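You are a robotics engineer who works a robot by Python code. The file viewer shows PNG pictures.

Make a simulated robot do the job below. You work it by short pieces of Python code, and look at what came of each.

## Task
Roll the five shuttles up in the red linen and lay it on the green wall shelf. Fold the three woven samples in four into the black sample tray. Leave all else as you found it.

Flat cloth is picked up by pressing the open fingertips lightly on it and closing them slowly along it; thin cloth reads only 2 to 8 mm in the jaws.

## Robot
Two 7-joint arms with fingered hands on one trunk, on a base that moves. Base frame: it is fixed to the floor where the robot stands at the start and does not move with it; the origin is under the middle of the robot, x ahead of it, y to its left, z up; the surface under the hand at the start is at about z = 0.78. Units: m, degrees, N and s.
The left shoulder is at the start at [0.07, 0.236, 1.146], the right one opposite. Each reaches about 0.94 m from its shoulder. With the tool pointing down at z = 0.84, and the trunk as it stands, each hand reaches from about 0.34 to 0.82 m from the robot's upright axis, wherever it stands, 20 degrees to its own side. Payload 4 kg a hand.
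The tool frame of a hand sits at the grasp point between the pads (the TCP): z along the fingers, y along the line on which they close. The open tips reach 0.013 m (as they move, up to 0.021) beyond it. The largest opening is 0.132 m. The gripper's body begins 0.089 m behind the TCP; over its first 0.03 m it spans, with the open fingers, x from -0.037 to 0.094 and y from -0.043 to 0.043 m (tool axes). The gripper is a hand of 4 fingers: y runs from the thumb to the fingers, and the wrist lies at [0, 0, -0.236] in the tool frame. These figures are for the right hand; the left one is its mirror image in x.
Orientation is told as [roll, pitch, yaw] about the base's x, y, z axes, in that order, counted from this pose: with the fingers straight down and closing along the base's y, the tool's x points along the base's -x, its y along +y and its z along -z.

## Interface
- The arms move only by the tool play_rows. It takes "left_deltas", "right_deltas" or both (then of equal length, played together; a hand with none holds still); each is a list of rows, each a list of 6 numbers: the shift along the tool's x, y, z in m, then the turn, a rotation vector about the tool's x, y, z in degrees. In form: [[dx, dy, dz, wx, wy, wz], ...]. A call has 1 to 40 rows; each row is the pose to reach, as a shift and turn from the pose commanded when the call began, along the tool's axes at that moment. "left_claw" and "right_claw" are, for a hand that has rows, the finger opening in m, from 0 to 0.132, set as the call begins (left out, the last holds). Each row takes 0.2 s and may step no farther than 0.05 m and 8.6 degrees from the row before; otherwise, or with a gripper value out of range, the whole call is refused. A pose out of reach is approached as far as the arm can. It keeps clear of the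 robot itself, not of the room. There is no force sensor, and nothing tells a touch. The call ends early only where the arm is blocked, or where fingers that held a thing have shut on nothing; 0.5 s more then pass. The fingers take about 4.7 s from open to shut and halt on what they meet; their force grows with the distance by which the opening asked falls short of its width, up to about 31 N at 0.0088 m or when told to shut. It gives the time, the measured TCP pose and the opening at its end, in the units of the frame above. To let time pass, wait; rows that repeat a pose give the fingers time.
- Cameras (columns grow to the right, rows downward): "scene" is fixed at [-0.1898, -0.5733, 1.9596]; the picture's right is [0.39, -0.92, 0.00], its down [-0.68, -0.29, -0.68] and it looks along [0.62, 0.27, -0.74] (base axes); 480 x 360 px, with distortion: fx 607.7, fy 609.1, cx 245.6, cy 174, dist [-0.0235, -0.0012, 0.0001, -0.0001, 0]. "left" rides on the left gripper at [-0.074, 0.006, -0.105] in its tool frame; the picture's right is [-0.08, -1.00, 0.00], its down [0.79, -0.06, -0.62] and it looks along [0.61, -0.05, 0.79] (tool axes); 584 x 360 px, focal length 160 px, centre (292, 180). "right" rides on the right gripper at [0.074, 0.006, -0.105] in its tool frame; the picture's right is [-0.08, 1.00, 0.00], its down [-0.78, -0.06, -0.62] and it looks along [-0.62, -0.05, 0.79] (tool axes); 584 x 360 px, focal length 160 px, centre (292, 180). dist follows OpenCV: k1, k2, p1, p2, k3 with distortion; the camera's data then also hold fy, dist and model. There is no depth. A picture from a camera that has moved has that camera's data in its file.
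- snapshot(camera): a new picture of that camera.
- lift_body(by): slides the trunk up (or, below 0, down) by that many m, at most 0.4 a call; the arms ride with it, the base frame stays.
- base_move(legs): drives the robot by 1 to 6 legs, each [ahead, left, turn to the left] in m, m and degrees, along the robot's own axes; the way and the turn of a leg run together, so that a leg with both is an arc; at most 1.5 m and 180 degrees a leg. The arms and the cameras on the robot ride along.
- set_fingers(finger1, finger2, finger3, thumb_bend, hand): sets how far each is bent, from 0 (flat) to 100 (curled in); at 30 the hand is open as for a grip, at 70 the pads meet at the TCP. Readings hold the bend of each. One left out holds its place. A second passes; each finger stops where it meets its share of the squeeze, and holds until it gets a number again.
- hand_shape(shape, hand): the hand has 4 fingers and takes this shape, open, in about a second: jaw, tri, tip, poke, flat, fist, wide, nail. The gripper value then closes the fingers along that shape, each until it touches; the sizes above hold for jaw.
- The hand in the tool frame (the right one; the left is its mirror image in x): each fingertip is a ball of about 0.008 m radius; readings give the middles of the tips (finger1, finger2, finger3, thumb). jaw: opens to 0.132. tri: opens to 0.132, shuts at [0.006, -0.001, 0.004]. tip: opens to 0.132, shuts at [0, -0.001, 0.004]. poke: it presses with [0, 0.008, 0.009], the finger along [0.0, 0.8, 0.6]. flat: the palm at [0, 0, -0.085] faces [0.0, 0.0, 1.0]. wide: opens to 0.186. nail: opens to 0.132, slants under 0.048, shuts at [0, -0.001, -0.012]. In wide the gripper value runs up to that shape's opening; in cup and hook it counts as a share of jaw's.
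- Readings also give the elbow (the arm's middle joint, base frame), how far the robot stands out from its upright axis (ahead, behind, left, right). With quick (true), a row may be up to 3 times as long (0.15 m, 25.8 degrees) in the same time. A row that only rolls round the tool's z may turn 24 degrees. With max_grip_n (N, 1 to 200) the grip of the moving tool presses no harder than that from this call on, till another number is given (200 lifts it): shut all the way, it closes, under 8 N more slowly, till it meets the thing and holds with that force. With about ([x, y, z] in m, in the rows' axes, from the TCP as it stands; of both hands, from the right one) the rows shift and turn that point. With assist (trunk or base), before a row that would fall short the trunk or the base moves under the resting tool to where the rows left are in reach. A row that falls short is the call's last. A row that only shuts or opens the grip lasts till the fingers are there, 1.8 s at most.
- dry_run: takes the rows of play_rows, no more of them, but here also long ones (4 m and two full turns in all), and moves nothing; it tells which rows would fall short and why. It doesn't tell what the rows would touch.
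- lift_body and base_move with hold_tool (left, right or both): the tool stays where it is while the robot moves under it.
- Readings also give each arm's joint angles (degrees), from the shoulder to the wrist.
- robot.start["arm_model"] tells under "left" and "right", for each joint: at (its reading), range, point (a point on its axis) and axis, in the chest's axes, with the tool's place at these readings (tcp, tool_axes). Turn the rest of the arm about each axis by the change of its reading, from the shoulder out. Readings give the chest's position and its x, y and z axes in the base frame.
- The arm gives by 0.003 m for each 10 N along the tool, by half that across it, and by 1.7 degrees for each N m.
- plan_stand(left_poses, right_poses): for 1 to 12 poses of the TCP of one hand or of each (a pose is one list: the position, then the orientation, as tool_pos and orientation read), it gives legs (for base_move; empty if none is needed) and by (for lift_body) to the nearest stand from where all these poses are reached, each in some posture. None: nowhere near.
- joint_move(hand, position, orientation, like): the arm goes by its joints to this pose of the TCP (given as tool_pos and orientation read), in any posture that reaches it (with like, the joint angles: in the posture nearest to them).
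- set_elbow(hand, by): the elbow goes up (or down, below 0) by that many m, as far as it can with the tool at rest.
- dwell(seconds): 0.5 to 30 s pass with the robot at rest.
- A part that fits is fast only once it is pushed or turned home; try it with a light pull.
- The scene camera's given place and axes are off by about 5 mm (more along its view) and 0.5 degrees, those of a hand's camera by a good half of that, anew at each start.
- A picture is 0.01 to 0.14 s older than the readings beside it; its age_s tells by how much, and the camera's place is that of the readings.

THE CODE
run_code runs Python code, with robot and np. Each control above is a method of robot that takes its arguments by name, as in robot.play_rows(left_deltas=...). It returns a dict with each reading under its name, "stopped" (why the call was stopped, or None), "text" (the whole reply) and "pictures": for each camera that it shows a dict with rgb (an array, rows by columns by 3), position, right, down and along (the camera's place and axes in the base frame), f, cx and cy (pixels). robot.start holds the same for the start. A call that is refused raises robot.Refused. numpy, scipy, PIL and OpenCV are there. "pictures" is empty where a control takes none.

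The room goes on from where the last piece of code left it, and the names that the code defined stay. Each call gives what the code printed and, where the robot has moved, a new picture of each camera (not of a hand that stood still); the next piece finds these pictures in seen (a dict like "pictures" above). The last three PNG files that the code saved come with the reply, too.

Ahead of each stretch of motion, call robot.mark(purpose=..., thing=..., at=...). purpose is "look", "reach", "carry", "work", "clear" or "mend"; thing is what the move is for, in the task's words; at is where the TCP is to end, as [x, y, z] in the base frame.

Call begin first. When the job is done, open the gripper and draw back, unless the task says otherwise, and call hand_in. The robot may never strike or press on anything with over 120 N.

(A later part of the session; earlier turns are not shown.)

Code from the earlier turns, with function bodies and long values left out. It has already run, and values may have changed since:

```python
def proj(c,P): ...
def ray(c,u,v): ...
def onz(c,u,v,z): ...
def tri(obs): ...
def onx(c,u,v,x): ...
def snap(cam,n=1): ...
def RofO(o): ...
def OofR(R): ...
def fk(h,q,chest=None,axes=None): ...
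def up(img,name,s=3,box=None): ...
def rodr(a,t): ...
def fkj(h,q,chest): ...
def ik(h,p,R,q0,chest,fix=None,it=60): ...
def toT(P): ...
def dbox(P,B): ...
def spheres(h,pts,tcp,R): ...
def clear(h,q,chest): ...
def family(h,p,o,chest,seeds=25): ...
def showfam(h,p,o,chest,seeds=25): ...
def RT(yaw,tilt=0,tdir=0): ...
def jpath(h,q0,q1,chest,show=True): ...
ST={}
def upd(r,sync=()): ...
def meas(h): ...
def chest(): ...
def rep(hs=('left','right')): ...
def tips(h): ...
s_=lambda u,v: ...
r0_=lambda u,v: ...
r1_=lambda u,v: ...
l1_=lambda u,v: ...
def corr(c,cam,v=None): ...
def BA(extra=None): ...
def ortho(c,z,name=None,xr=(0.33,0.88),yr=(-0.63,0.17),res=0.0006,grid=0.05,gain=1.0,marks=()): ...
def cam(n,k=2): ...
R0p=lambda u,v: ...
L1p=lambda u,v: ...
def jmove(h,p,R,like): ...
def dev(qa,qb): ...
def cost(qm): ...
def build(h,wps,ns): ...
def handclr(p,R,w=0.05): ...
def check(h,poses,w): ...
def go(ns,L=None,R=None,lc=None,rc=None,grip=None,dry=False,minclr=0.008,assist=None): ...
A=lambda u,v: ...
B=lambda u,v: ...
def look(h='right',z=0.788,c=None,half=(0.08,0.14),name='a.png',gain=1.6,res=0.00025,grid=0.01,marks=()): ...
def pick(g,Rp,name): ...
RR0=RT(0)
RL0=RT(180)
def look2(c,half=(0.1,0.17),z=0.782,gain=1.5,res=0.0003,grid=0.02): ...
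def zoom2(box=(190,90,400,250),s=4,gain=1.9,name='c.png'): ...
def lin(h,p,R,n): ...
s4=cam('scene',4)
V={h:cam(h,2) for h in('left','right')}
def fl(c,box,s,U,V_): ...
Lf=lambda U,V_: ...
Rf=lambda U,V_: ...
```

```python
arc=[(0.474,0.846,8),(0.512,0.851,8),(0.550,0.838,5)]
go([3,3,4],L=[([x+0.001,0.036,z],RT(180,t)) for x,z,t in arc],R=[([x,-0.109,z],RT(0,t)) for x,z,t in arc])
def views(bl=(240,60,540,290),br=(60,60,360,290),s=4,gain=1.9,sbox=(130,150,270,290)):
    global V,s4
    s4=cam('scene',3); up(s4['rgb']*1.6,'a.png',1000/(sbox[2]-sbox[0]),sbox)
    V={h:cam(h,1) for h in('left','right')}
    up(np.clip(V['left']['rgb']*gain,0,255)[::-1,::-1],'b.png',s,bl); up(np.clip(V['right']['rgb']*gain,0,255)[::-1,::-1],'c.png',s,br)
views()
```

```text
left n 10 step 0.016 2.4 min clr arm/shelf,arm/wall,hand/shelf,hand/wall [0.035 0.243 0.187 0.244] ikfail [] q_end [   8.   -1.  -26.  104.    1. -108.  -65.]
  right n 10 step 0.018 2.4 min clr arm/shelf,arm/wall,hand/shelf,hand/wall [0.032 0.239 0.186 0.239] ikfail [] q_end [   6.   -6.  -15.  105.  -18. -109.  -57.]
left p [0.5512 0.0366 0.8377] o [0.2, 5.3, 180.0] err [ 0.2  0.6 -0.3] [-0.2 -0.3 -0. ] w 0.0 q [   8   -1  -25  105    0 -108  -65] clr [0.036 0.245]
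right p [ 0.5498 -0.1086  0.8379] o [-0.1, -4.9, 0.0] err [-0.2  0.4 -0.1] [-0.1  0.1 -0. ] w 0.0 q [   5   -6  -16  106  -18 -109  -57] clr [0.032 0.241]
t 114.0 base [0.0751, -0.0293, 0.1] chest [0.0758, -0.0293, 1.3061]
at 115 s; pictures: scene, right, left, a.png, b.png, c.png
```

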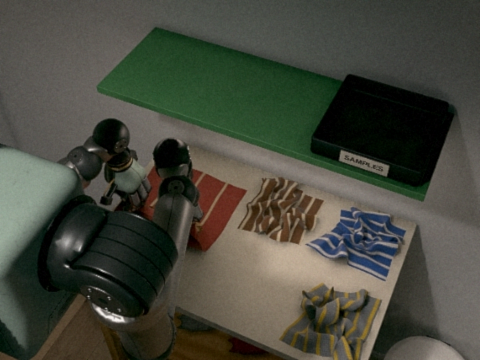

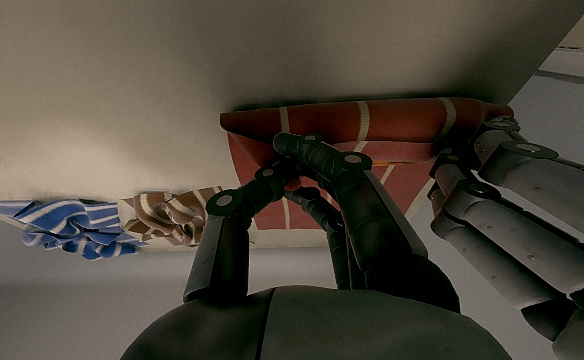

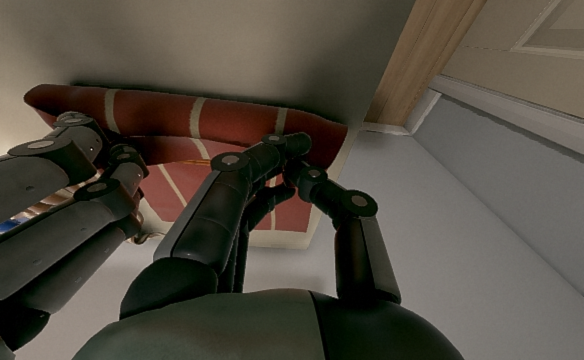

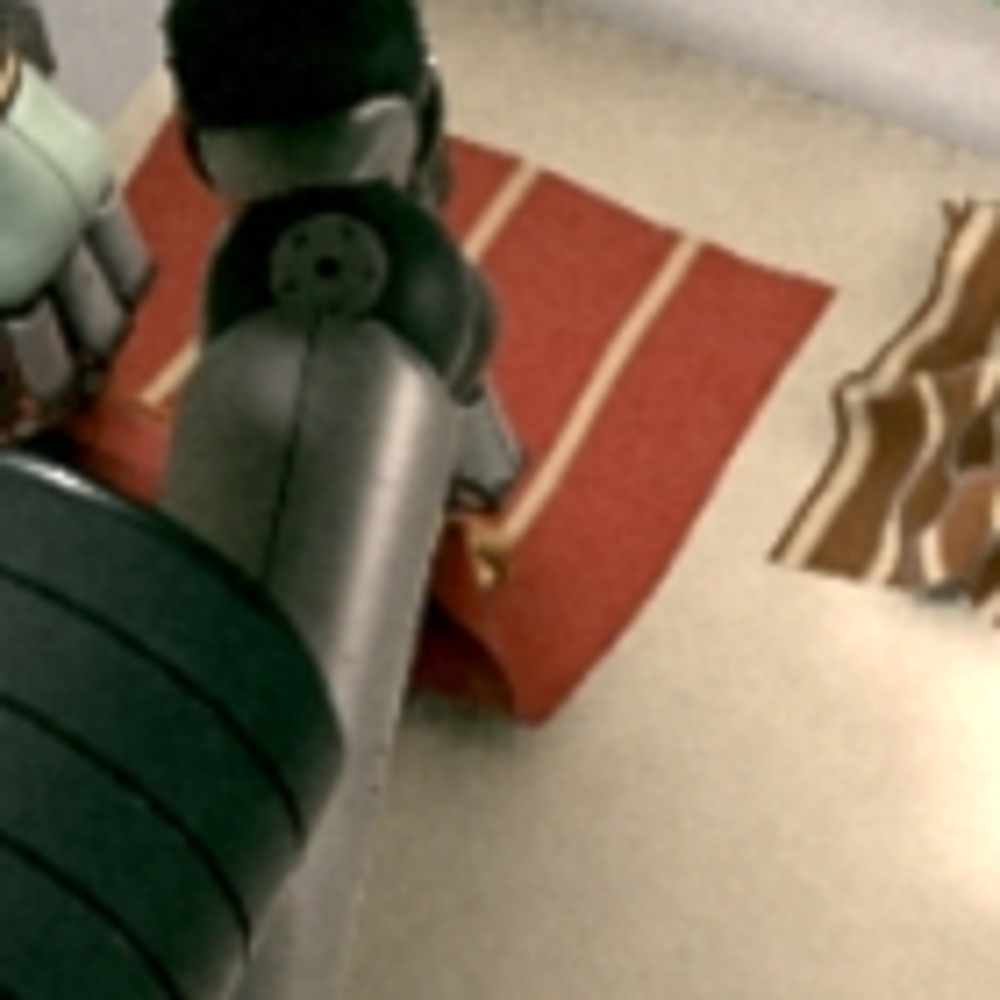

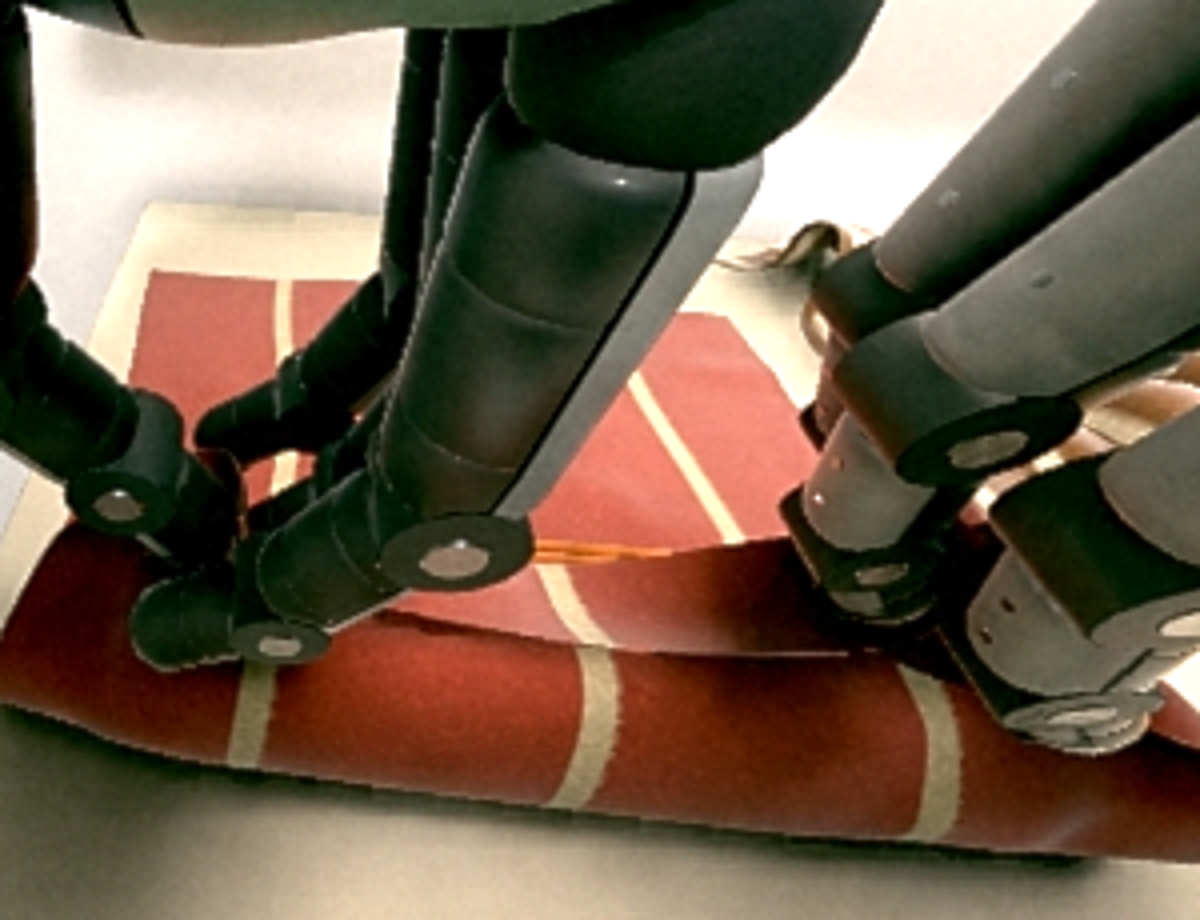

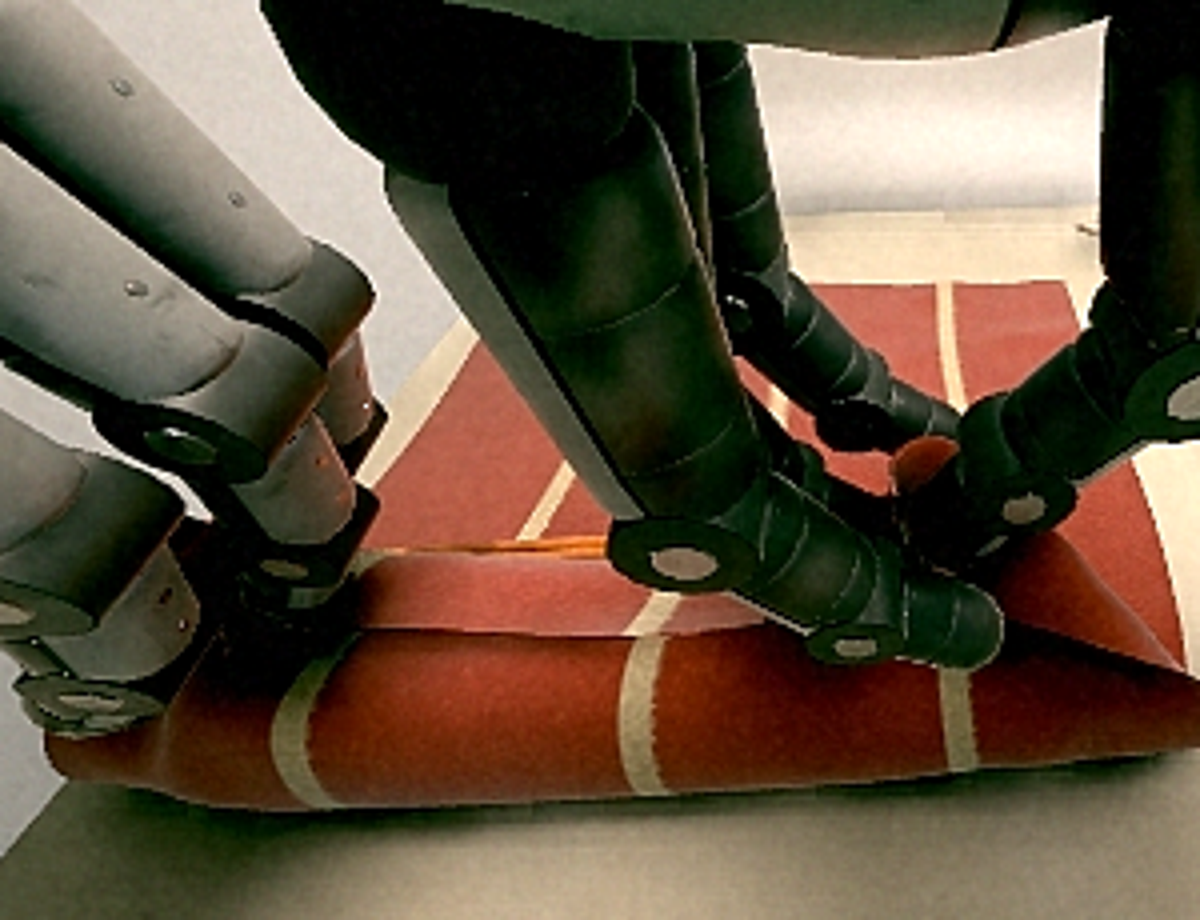

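```python
go([5],L=[([0.576,0.036,0.821],RT(180,1))],R=[([0.577,-0.110,0.821],RT(0,1))])
views()
```

```text
left n 5 step 0.009 1.2 min clr arm/shelf,arm/wall,hand/shelf,hand/wall [0.025 0.212 0.196 0.219] ikfail [] q_end [  13.   -5.  -22.   95.    0. -108.  -68.]
  right n 5 step 0.009 1.2 min clr arm/shelf,arm/wall,hand/shelf,hand/wall [0.023 0.206 0.196 0.213] ikfail [] q_end [  11.   -8.  -12.   96.  -18. -108.  -60.]
left p [0.5762 0.0361 0.8224] o [0.3, 1.4, 179.9] err [0.2 0.1 1.4] [-0.3 -0.4 -0.1] w 0.0 q [  12   -4  -22   96    0 -107  -68] clr [0.023 0.214]
right p [ 0.5767 -0.1097  0.822 ] o [0.2, -1.3, -0.1] err [-0.3  0.3  1. ] [ 0.2 -0.3 -0.1] w 0.0 q [  11   -8  -13   96  -18 -108  -59] clr [0.021 0.208]
t 118.5 base [0.0751, -0.0293, 0.1] chest [0.0749, -0.0296, 1.3062]
at 118 s; pictures: scene, right, left, a.png, b.png, c.png
```

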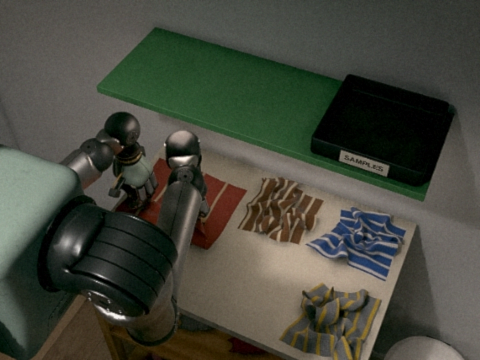

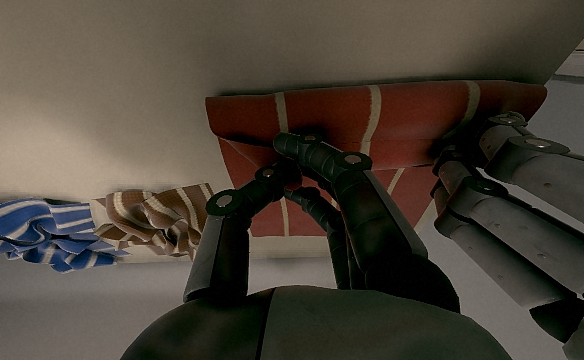

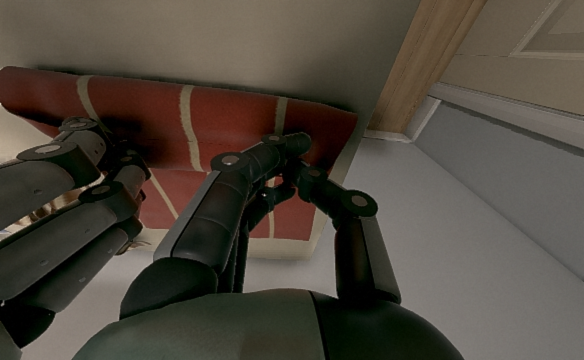

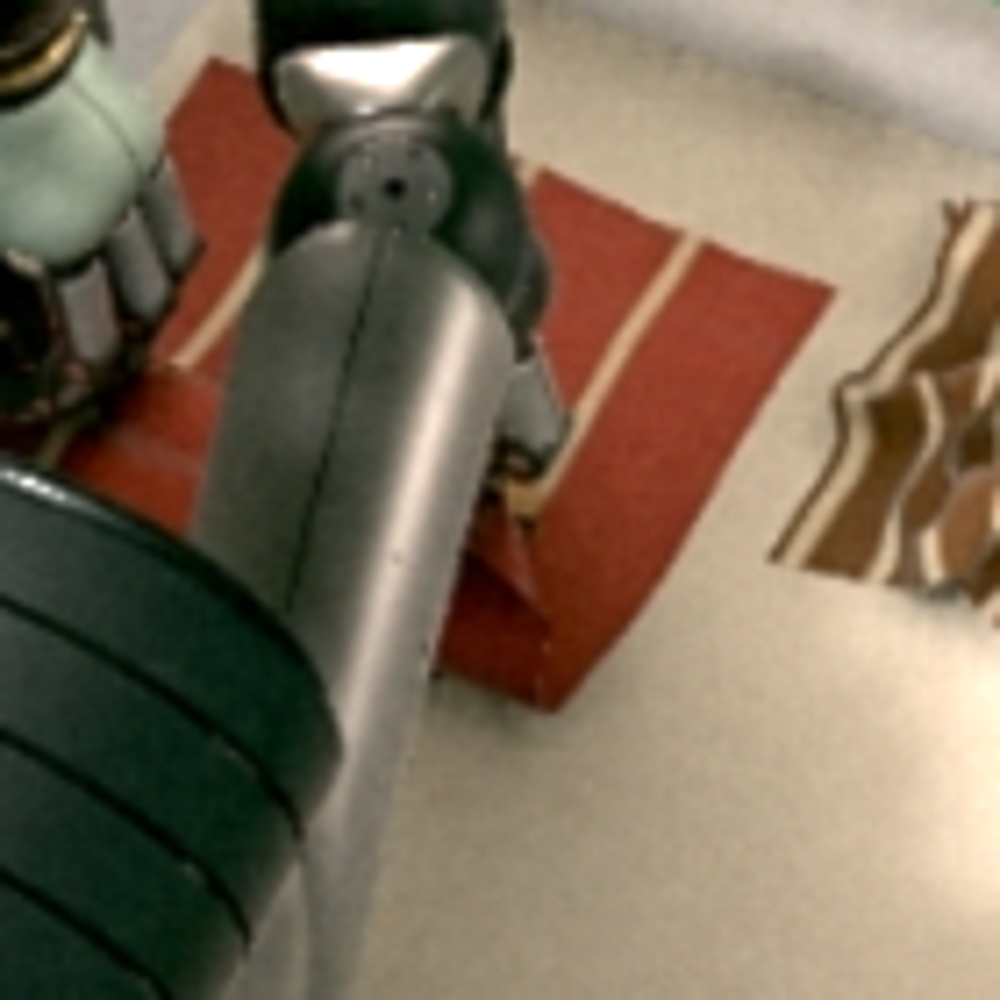

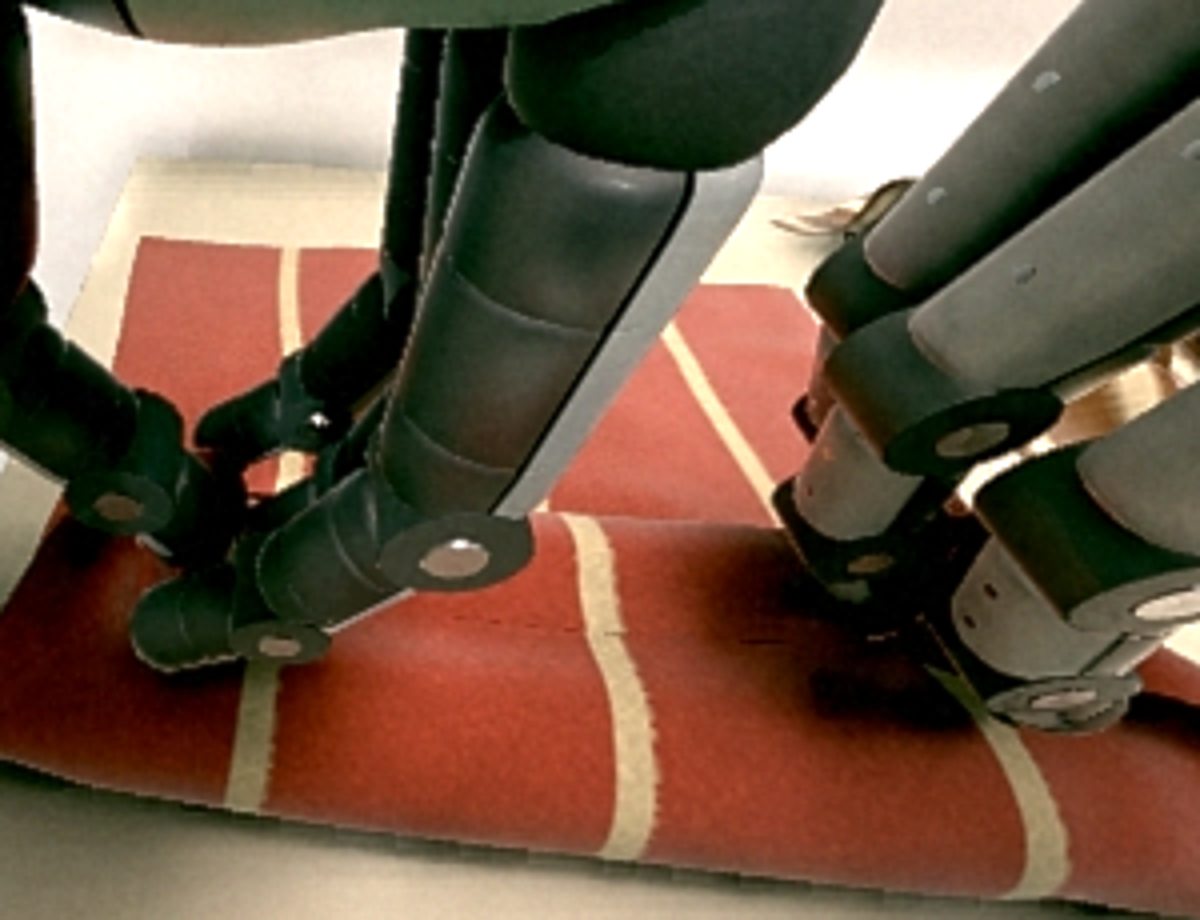

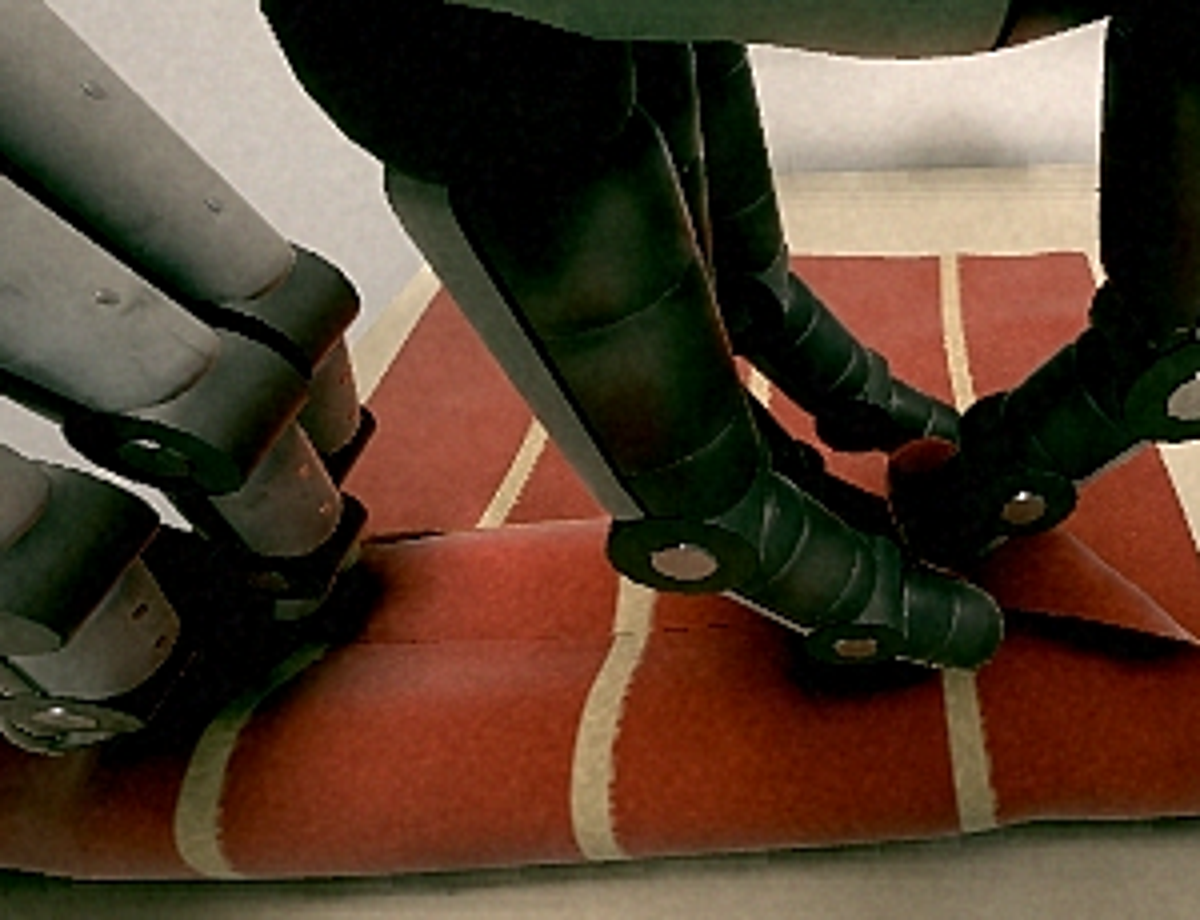

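```python
robot.mark(purpose='clear',thing='red linen',at=[0.58,-0.125,0.828])
go([7],L=[([0.579,0.048,0.827],RT(180,1))],R=[([0.580,-0.124,0.827],RT(0,1))],lc=0.05,rc=0.05)
views()
ok=go([8,4],L=[([0.70,0.04,0.815],RL0),([0.738,0.036,0.802],RL0)],R=[([0.695,-0.138,0.815],RR0),([0.729,-0.141,0.802],RR0)],dry=True); print(ok)
```

```text
left n 7 step 0.003 0.0 min clr arm/shelf,arm/wall,hand/shelf,hand/wall [0.019 0.209 0.207 0.216] ikfail [] q_end [  13.   -4.  -20.   96.   -0. -109.  -69.]
  right n 7 step 0.003 0.0 min clr arm/shelf,arm/wall,hand/shelf,hand/wall [0.017 0.202 0.207 0.209] ikfail [] q_end [  11.   -8.  -10.   97.  -18. -109.  -61.]
left p [0.5794 0.0487 0.826 ] o [-0.1, 1.2, 179.9] err [ 0.4  0.7 -1. ] [ 0.1 -0.2 -0.1] w 0.05 q [  12   -4  -20   96    0 -108  -69] clr [0.017 0.21 ]
right p [ 0.5795 -0.1231  0.8272] o [0.0, -0.8, -0.1] err [-0.5  0.9  0.2] [ 0.   0.2 -0.1] w 0.0497 q [  11   -8  -10   97  -18 -109  -61] clr [0.014 0.204]
t 120.9 base [0.0751, -0.0293, 0.1] chest [0.0762, -0.0295, 1.306]
  left n 12 step 0.020 0.2 min clr arm/shelf,arm/wall,hand/shelf,hand/wall [0.018 0.048 0.208 0.057] ikfail [] q_end [ 42. -11. -12.  46.  -0. -90. -73.]
  right n 12 step 0.020 0.2 min clr arm/shelf,arm/wall,hand/shelf,hand/wall [0.017 0.051 0.208 0.059] ikfail [] q_end [ 38.  -6.  -7.  55. -15. -93. -65.]
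True
at 121 s; pictures: scene, right, left, a.png, b.png, c.png
```

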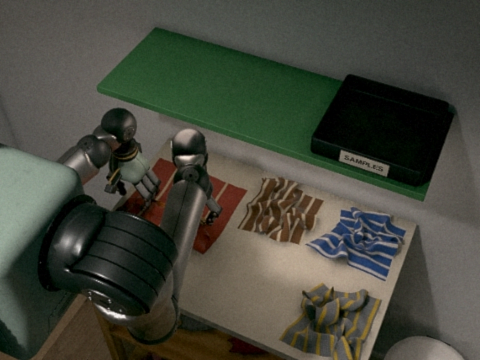

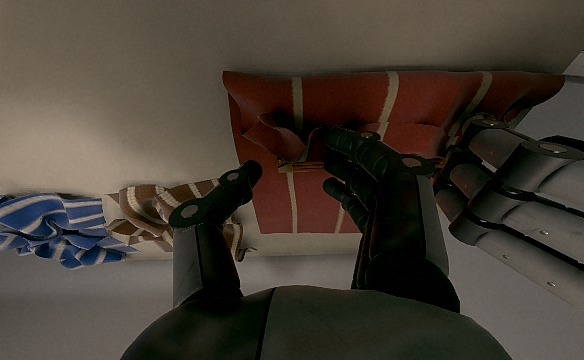

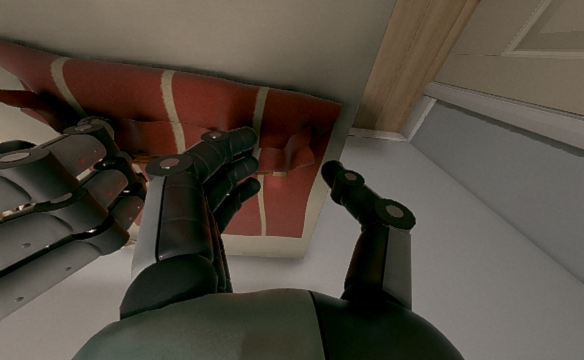

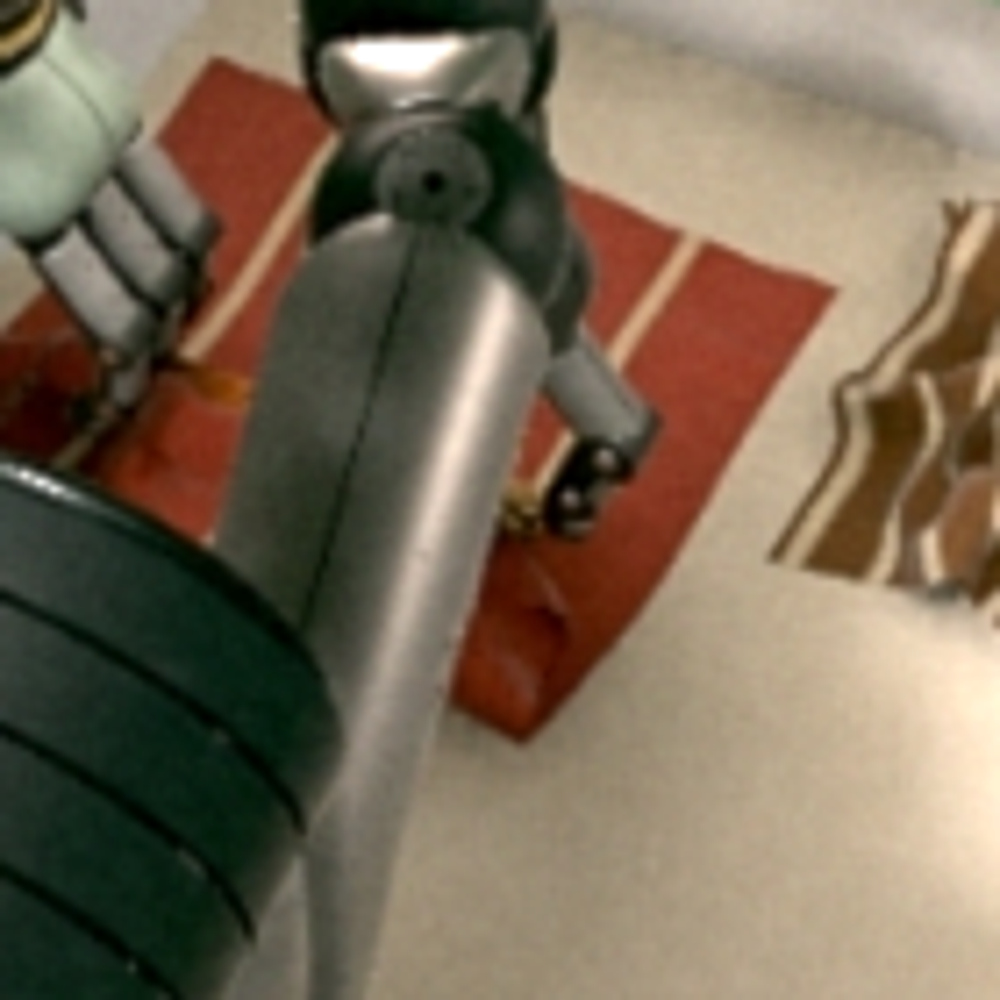

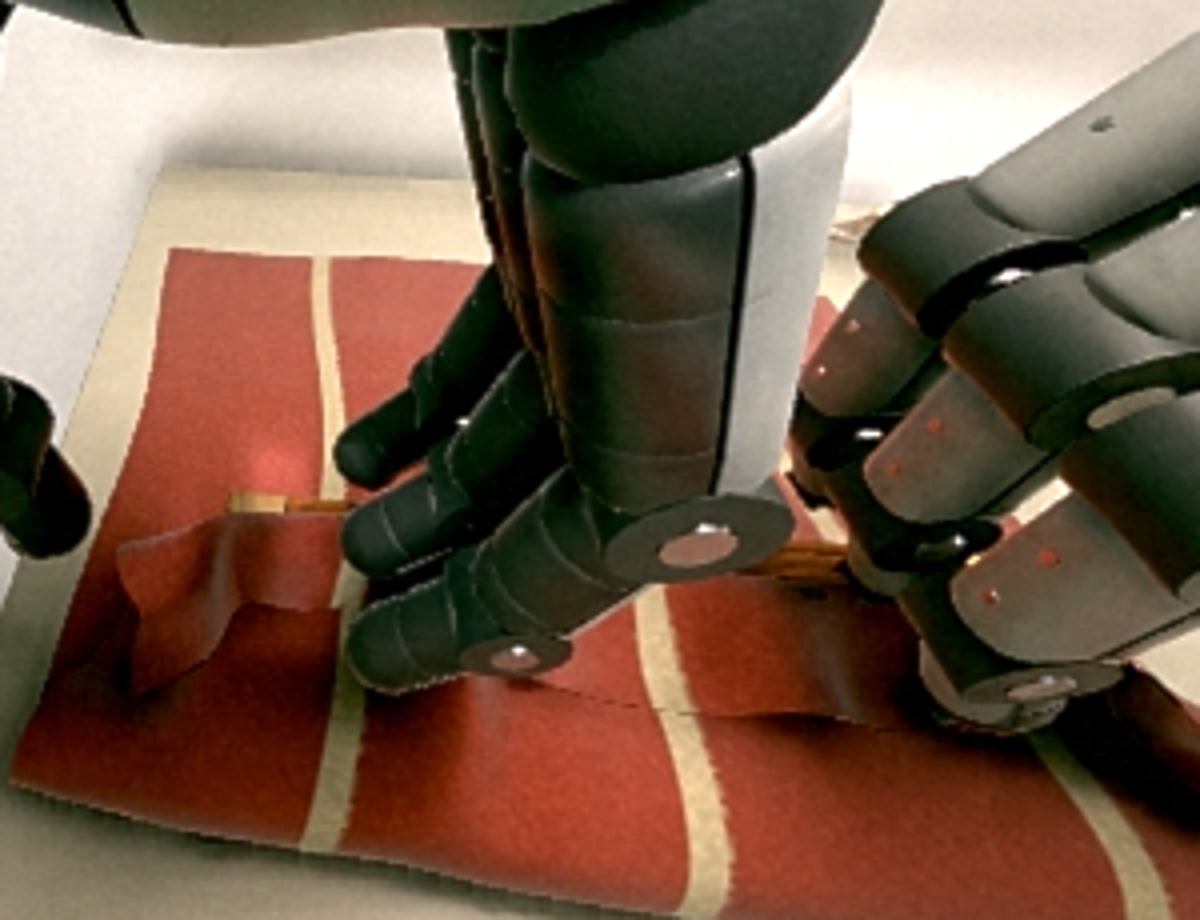

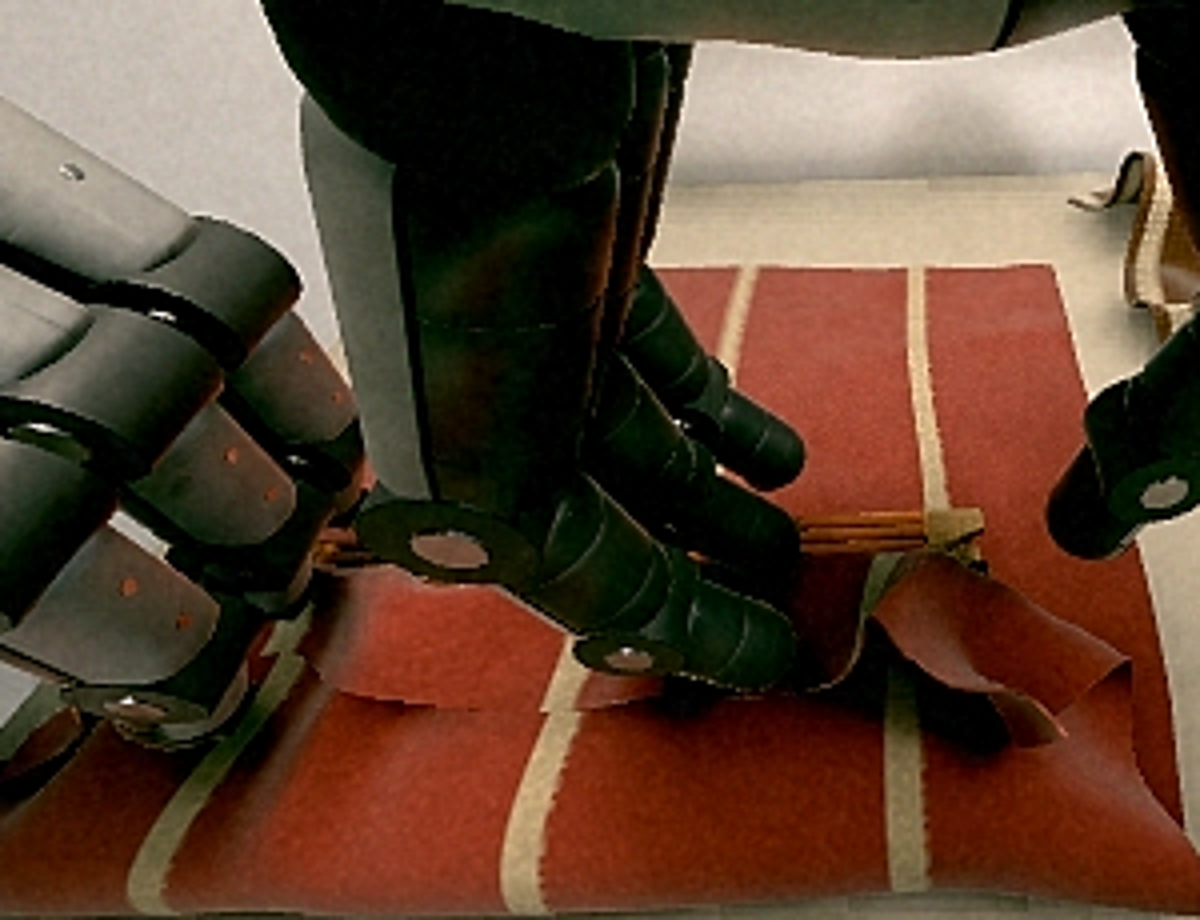

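```python
V={h:cam(h,3) for h in('left','right')}
Lf=lambda U,V_:fl(V['left'],(240,60),4,U,V_); Rf=lambda U,V_:fl(V['right'],(60,60),4,U,V_)
for n,a,b in [('hem edge, mid stripe',Lf(668,712),Rf(560,712)),('near side mid stripe',Lf(708,915),Rf(528,912)),('hem edge, left stripe',Lf(343,606),Rf(285,655))]:
    p,e=tri([a,b]); print(n,p.round(4),np.round(e,4))
for z in(0.800,0.805): print(onz(*Lf(232,497),z).round(4),onz(*Rf(983,510),z).round(4),'fold',onz(*Lf(650,585),z+0.004).round(4))
ortho(V['left'],0.806,'a.png',xr=(0.48,0.63),yr=(-0.2,0.11),res=0.00025,grid=0.02,gain=2,marks=list(tips('left')))
ortho(V['right'],0.806,'b.png',xr=(0.48,0.63),yr=(-0.2,0.11),res=0.00025,grid=0.02,gain=2,marks=list(tips('right')))
print(tips('left').round(4),tips('right').round(4))
```

```text
hem edge, mid stripe [ 0.5559 -0.0432  0.8014] [0.0002 0.0002]
near side mid stripe [ 0.5231 -0.0427  0.7927] [0.0003 0.0003]
hem edge, left stripe [0.5734 0.019  0.8024] [0.0002 0.0002]
[0.6035 0.0445 0.8   ] [ 0.6004 -0.1362  0.8   ] fold [ 0.5828 -0.0479  0.804 ]
[0.5997 0.0445 0.805 ] [ 0.5968 -0.1354  0.805 ] fold [ 0.5797 -0.0442  0.809 ]
[[0.5565 0.0159 0.8206]
 [0.5791 0.0154 0.8206]
 [0.603  0.0159 0.8203]
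 [0.5796 0.0835 0.8232]] [[ 0.5565 -0.0899  0.8227]
 [ 0.5797 -0.0901  0.8218]
 [ 0.6027 -0.0905  0.8221]
 [ 0.5794 -0.158   0.8228]]
at 121 s; pictures: a.png, b.png
```

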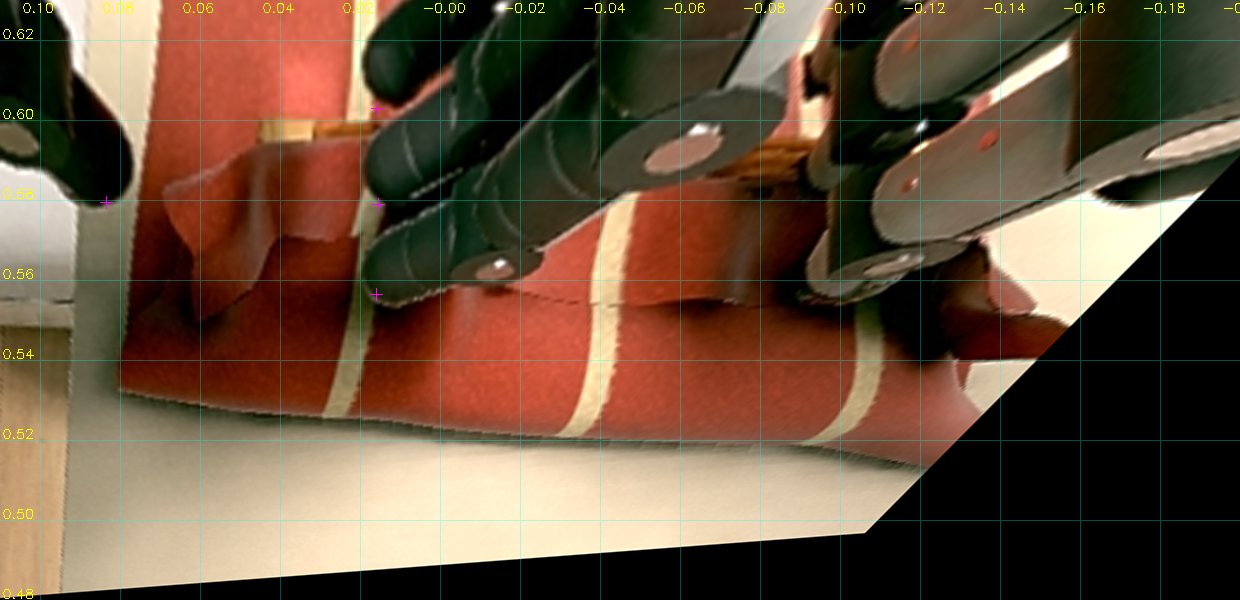

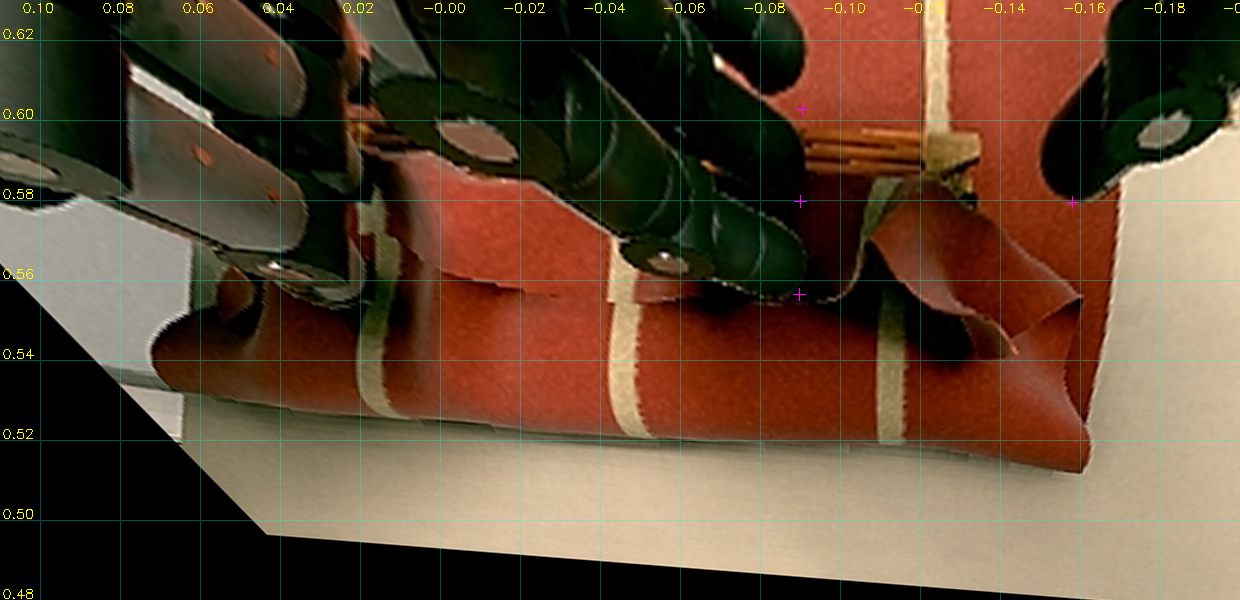

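```python
def g2(im,k=2.2): return 255*np.clip(np.asarray(im)/255*k,0,1)**0.75
up(g2(V['left']['rgb'])[::-1,::-1],'a.png',4.5,(230,150,584,330)); up(g2(V['right']['rgb'])[::-1,::-1],'b.png',4.3,(0,150,375,310))
s4=cam('scene',8); up(g2(s4['rgb'],1.6),'c.png',12,(120,180,240,265))
```

```text
at 121 s; pictures: a.png, b.png, c.png
```

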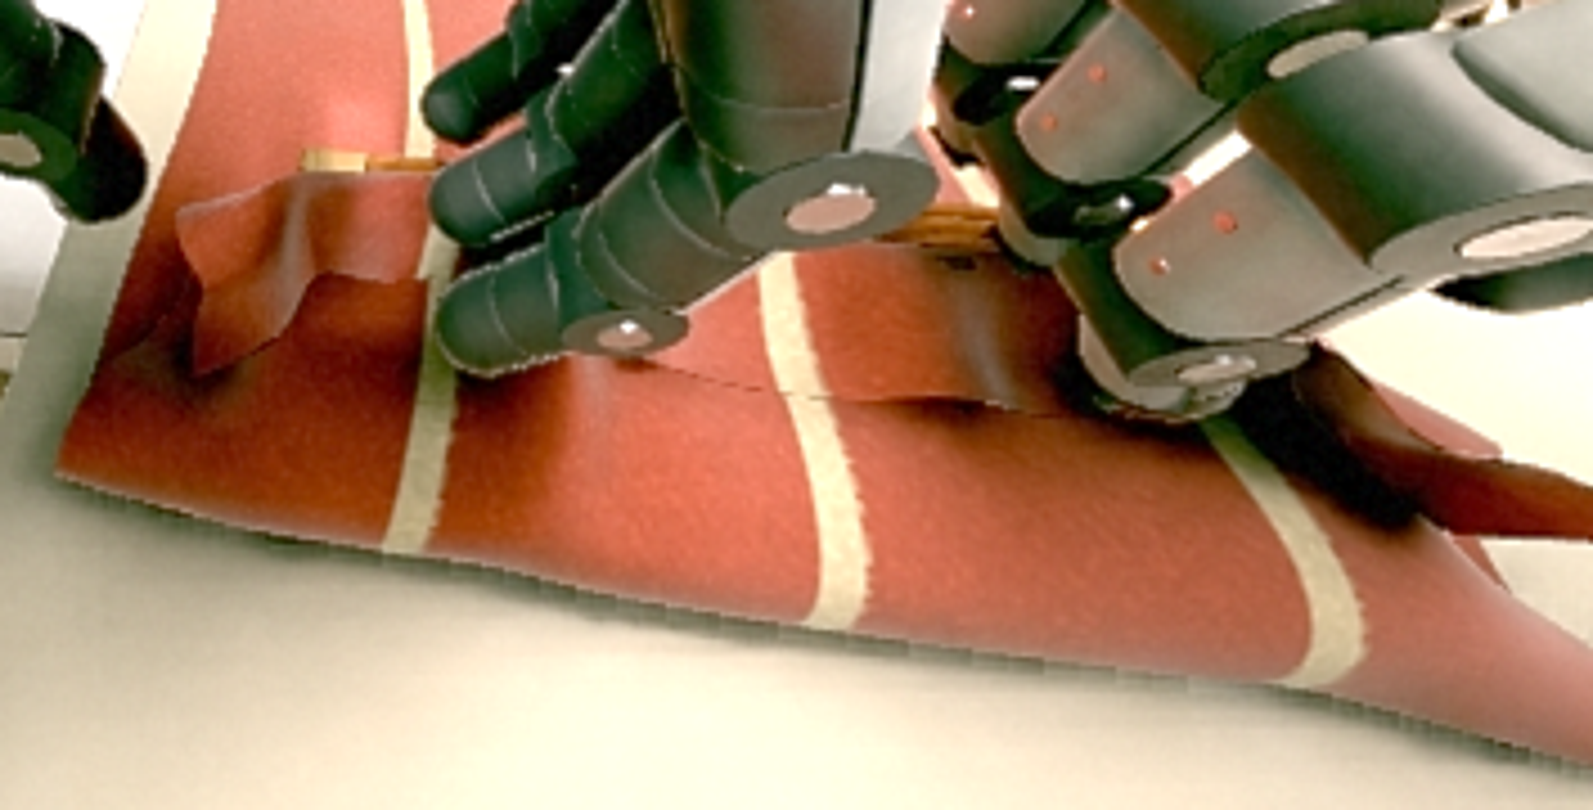

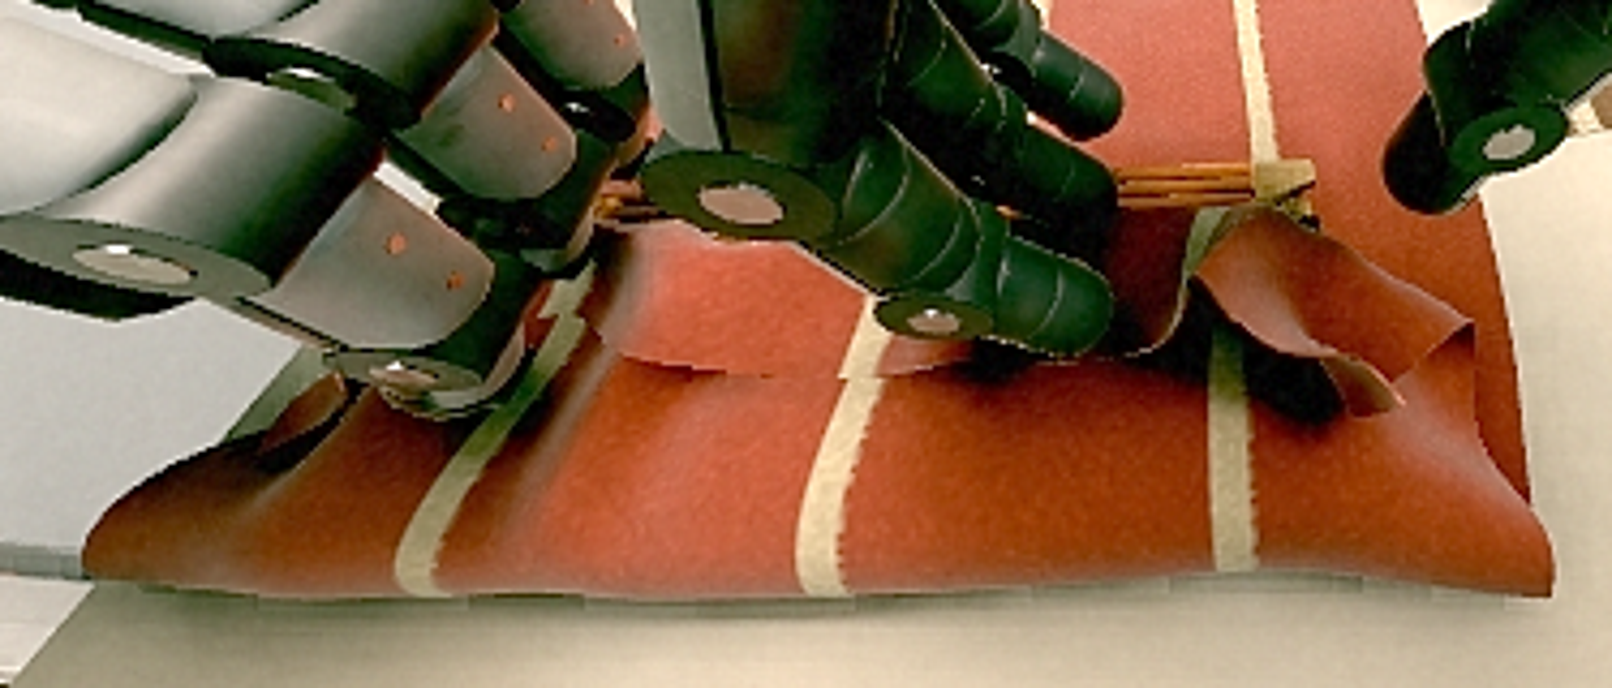

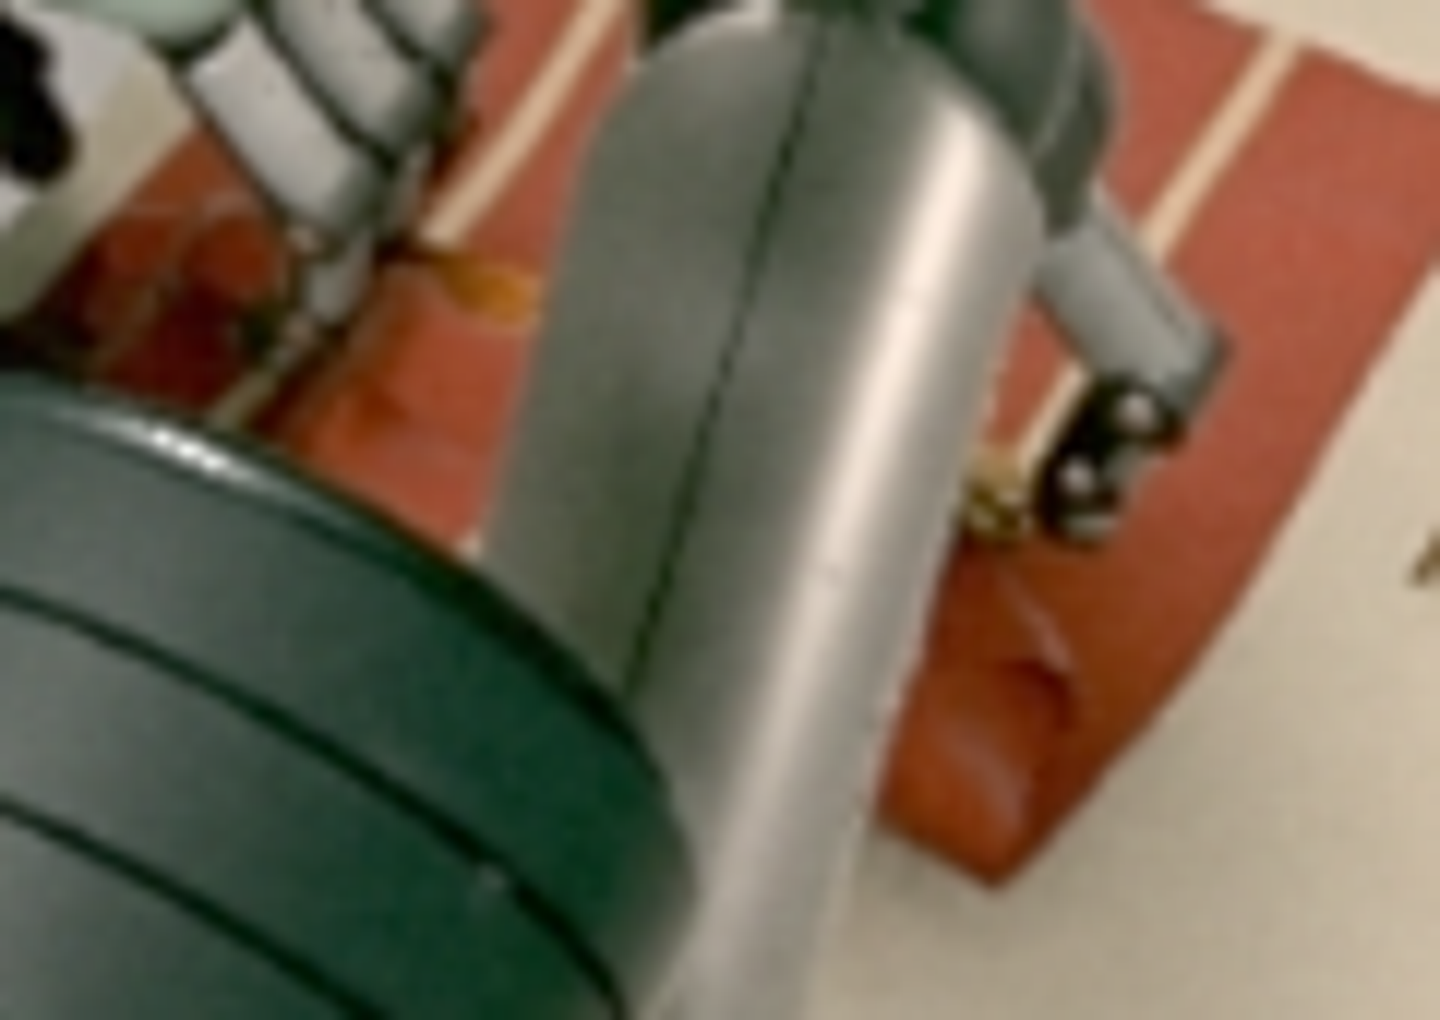

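```python
Lf=lambda U,V_:fl(V['left'],(230,150),4.5,U,V_); Rf=lambda U,V_:fl(V['right'],(0,150),4.3,U,V_)
for n,a,b in [('pleat apex',Lf(1320,345),Rf(1195,278)),('R fold corner',Lf(1500,452),Rf(1472,322)),('R edge',Lf(1440,447),Rf(1300,357)),('R edge b',Lf(1593,470),Rf(1360,362)),('R low',Lf(1450,533),Rf(1348,415)),('L tip',Lf(195,375),Rf(262,445)),('L pleat',Lf(335,275),Rf(338,378)),('L end',Lf(57,472),Rf(85,575)),('hem mid',Lf(808,397),Rf(860,378)),('hem wave',Lf(960,398),Rf(975,358))]:
    p,e=tri([a,b]); print(n,p.round(4),np.round(e,4))
```

```text
pleat apex [ 0.5603 -0.1086  0.8237] [0.0001 0.0001]
R fold corner [ 0.5579 -0.1633  0.7969] [0.0013 0.0013]
R edge [ 0.549  -0.1258  0.8149] [0.0005 0.0005]
R edge b [ 0.545  -0.1349  0.8208] [0.0004 0.0004]
R low [ 0.5413 -0.1342  0.8027] [0.0003 0.0003]
L tip [0.5524 0.0617 0.8008] [0.0005 0.0005]
L pleat [0.5608 0.038  0.8173] [0.0033 0.0033]
L end [0.5356 0.0839 0.7944] [0.0001 0.0001]
hem mid [ 0.5553 -0.0441  0.8029] [0.0003 0.0003]
hem wave [ 0.5556 -0.0665  0.8068] [0.0005 0.0005]
at 121 s; pictures: none, as the robot has not moved
```

```python
robot.mark(purpose='mend',thing='red linen',at=[0.562,-0.112,0.821])
go([6],L=[([0.522,0.046,0.828],RT(180,6))],R=[([0.5615,-0.113,0.8212],RT(0,7))],rc=0.042)
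def v2(bl=(230,130,584,330),br=(0,130,375,330),s=4):
    global V
    V={h:cam(h,2) for h in('left','right')}
    up(g2(V['left']['rgb'])[::-1,::-1],'a.png',s,bl); up(g2(V['right']['rgb'])[::-1,::-1],'b.png',s,br)
v2()
```

```text
left n 6 step 0.014 1.2 min clr arm/shelf,arm/wall,hand/shelf,hand/wall [0.021 0.214 0.206 0.22 ] ikfail [] q_end [   3.    1.  -26.  110.    0. -107.  -64.]
  right n 6 step 0.005 1.4 min clr arm/shelf,arm/wall,hand/shelf,hand/wall [0.019 0.204 0.208 0.21 ] ikfail [] q_end [   6.   -4.  -16.  103.  -19. -104.  -56.]
left p [0.5222 0.0464 0.827 ] o [-0.1, 6.1, 179.9] err [ 0.2  0.4 -1. ] [ 0.1 -0.1 -0.1] w 0.05 q [   3    2  -28  110    3 -106  -65] clr [0.069 0.275]
right p [ 0.5618 -0.1128  0.8208] o [-0.2, -7.1, 0.0] err [ 0.3  0.2 -0.4] [-0.2 -0.1 -0. ] w 0.0423 q [   6   -4  -16  103  -19 -104  -55] clr [0.043 0.232]
t 122.5 base [0.0751, -0.0293, 0.1] chest [0.0755, -0.0295, 1.3058]
at 122 s; pictures: scene, right, left, a.png, b.png
```

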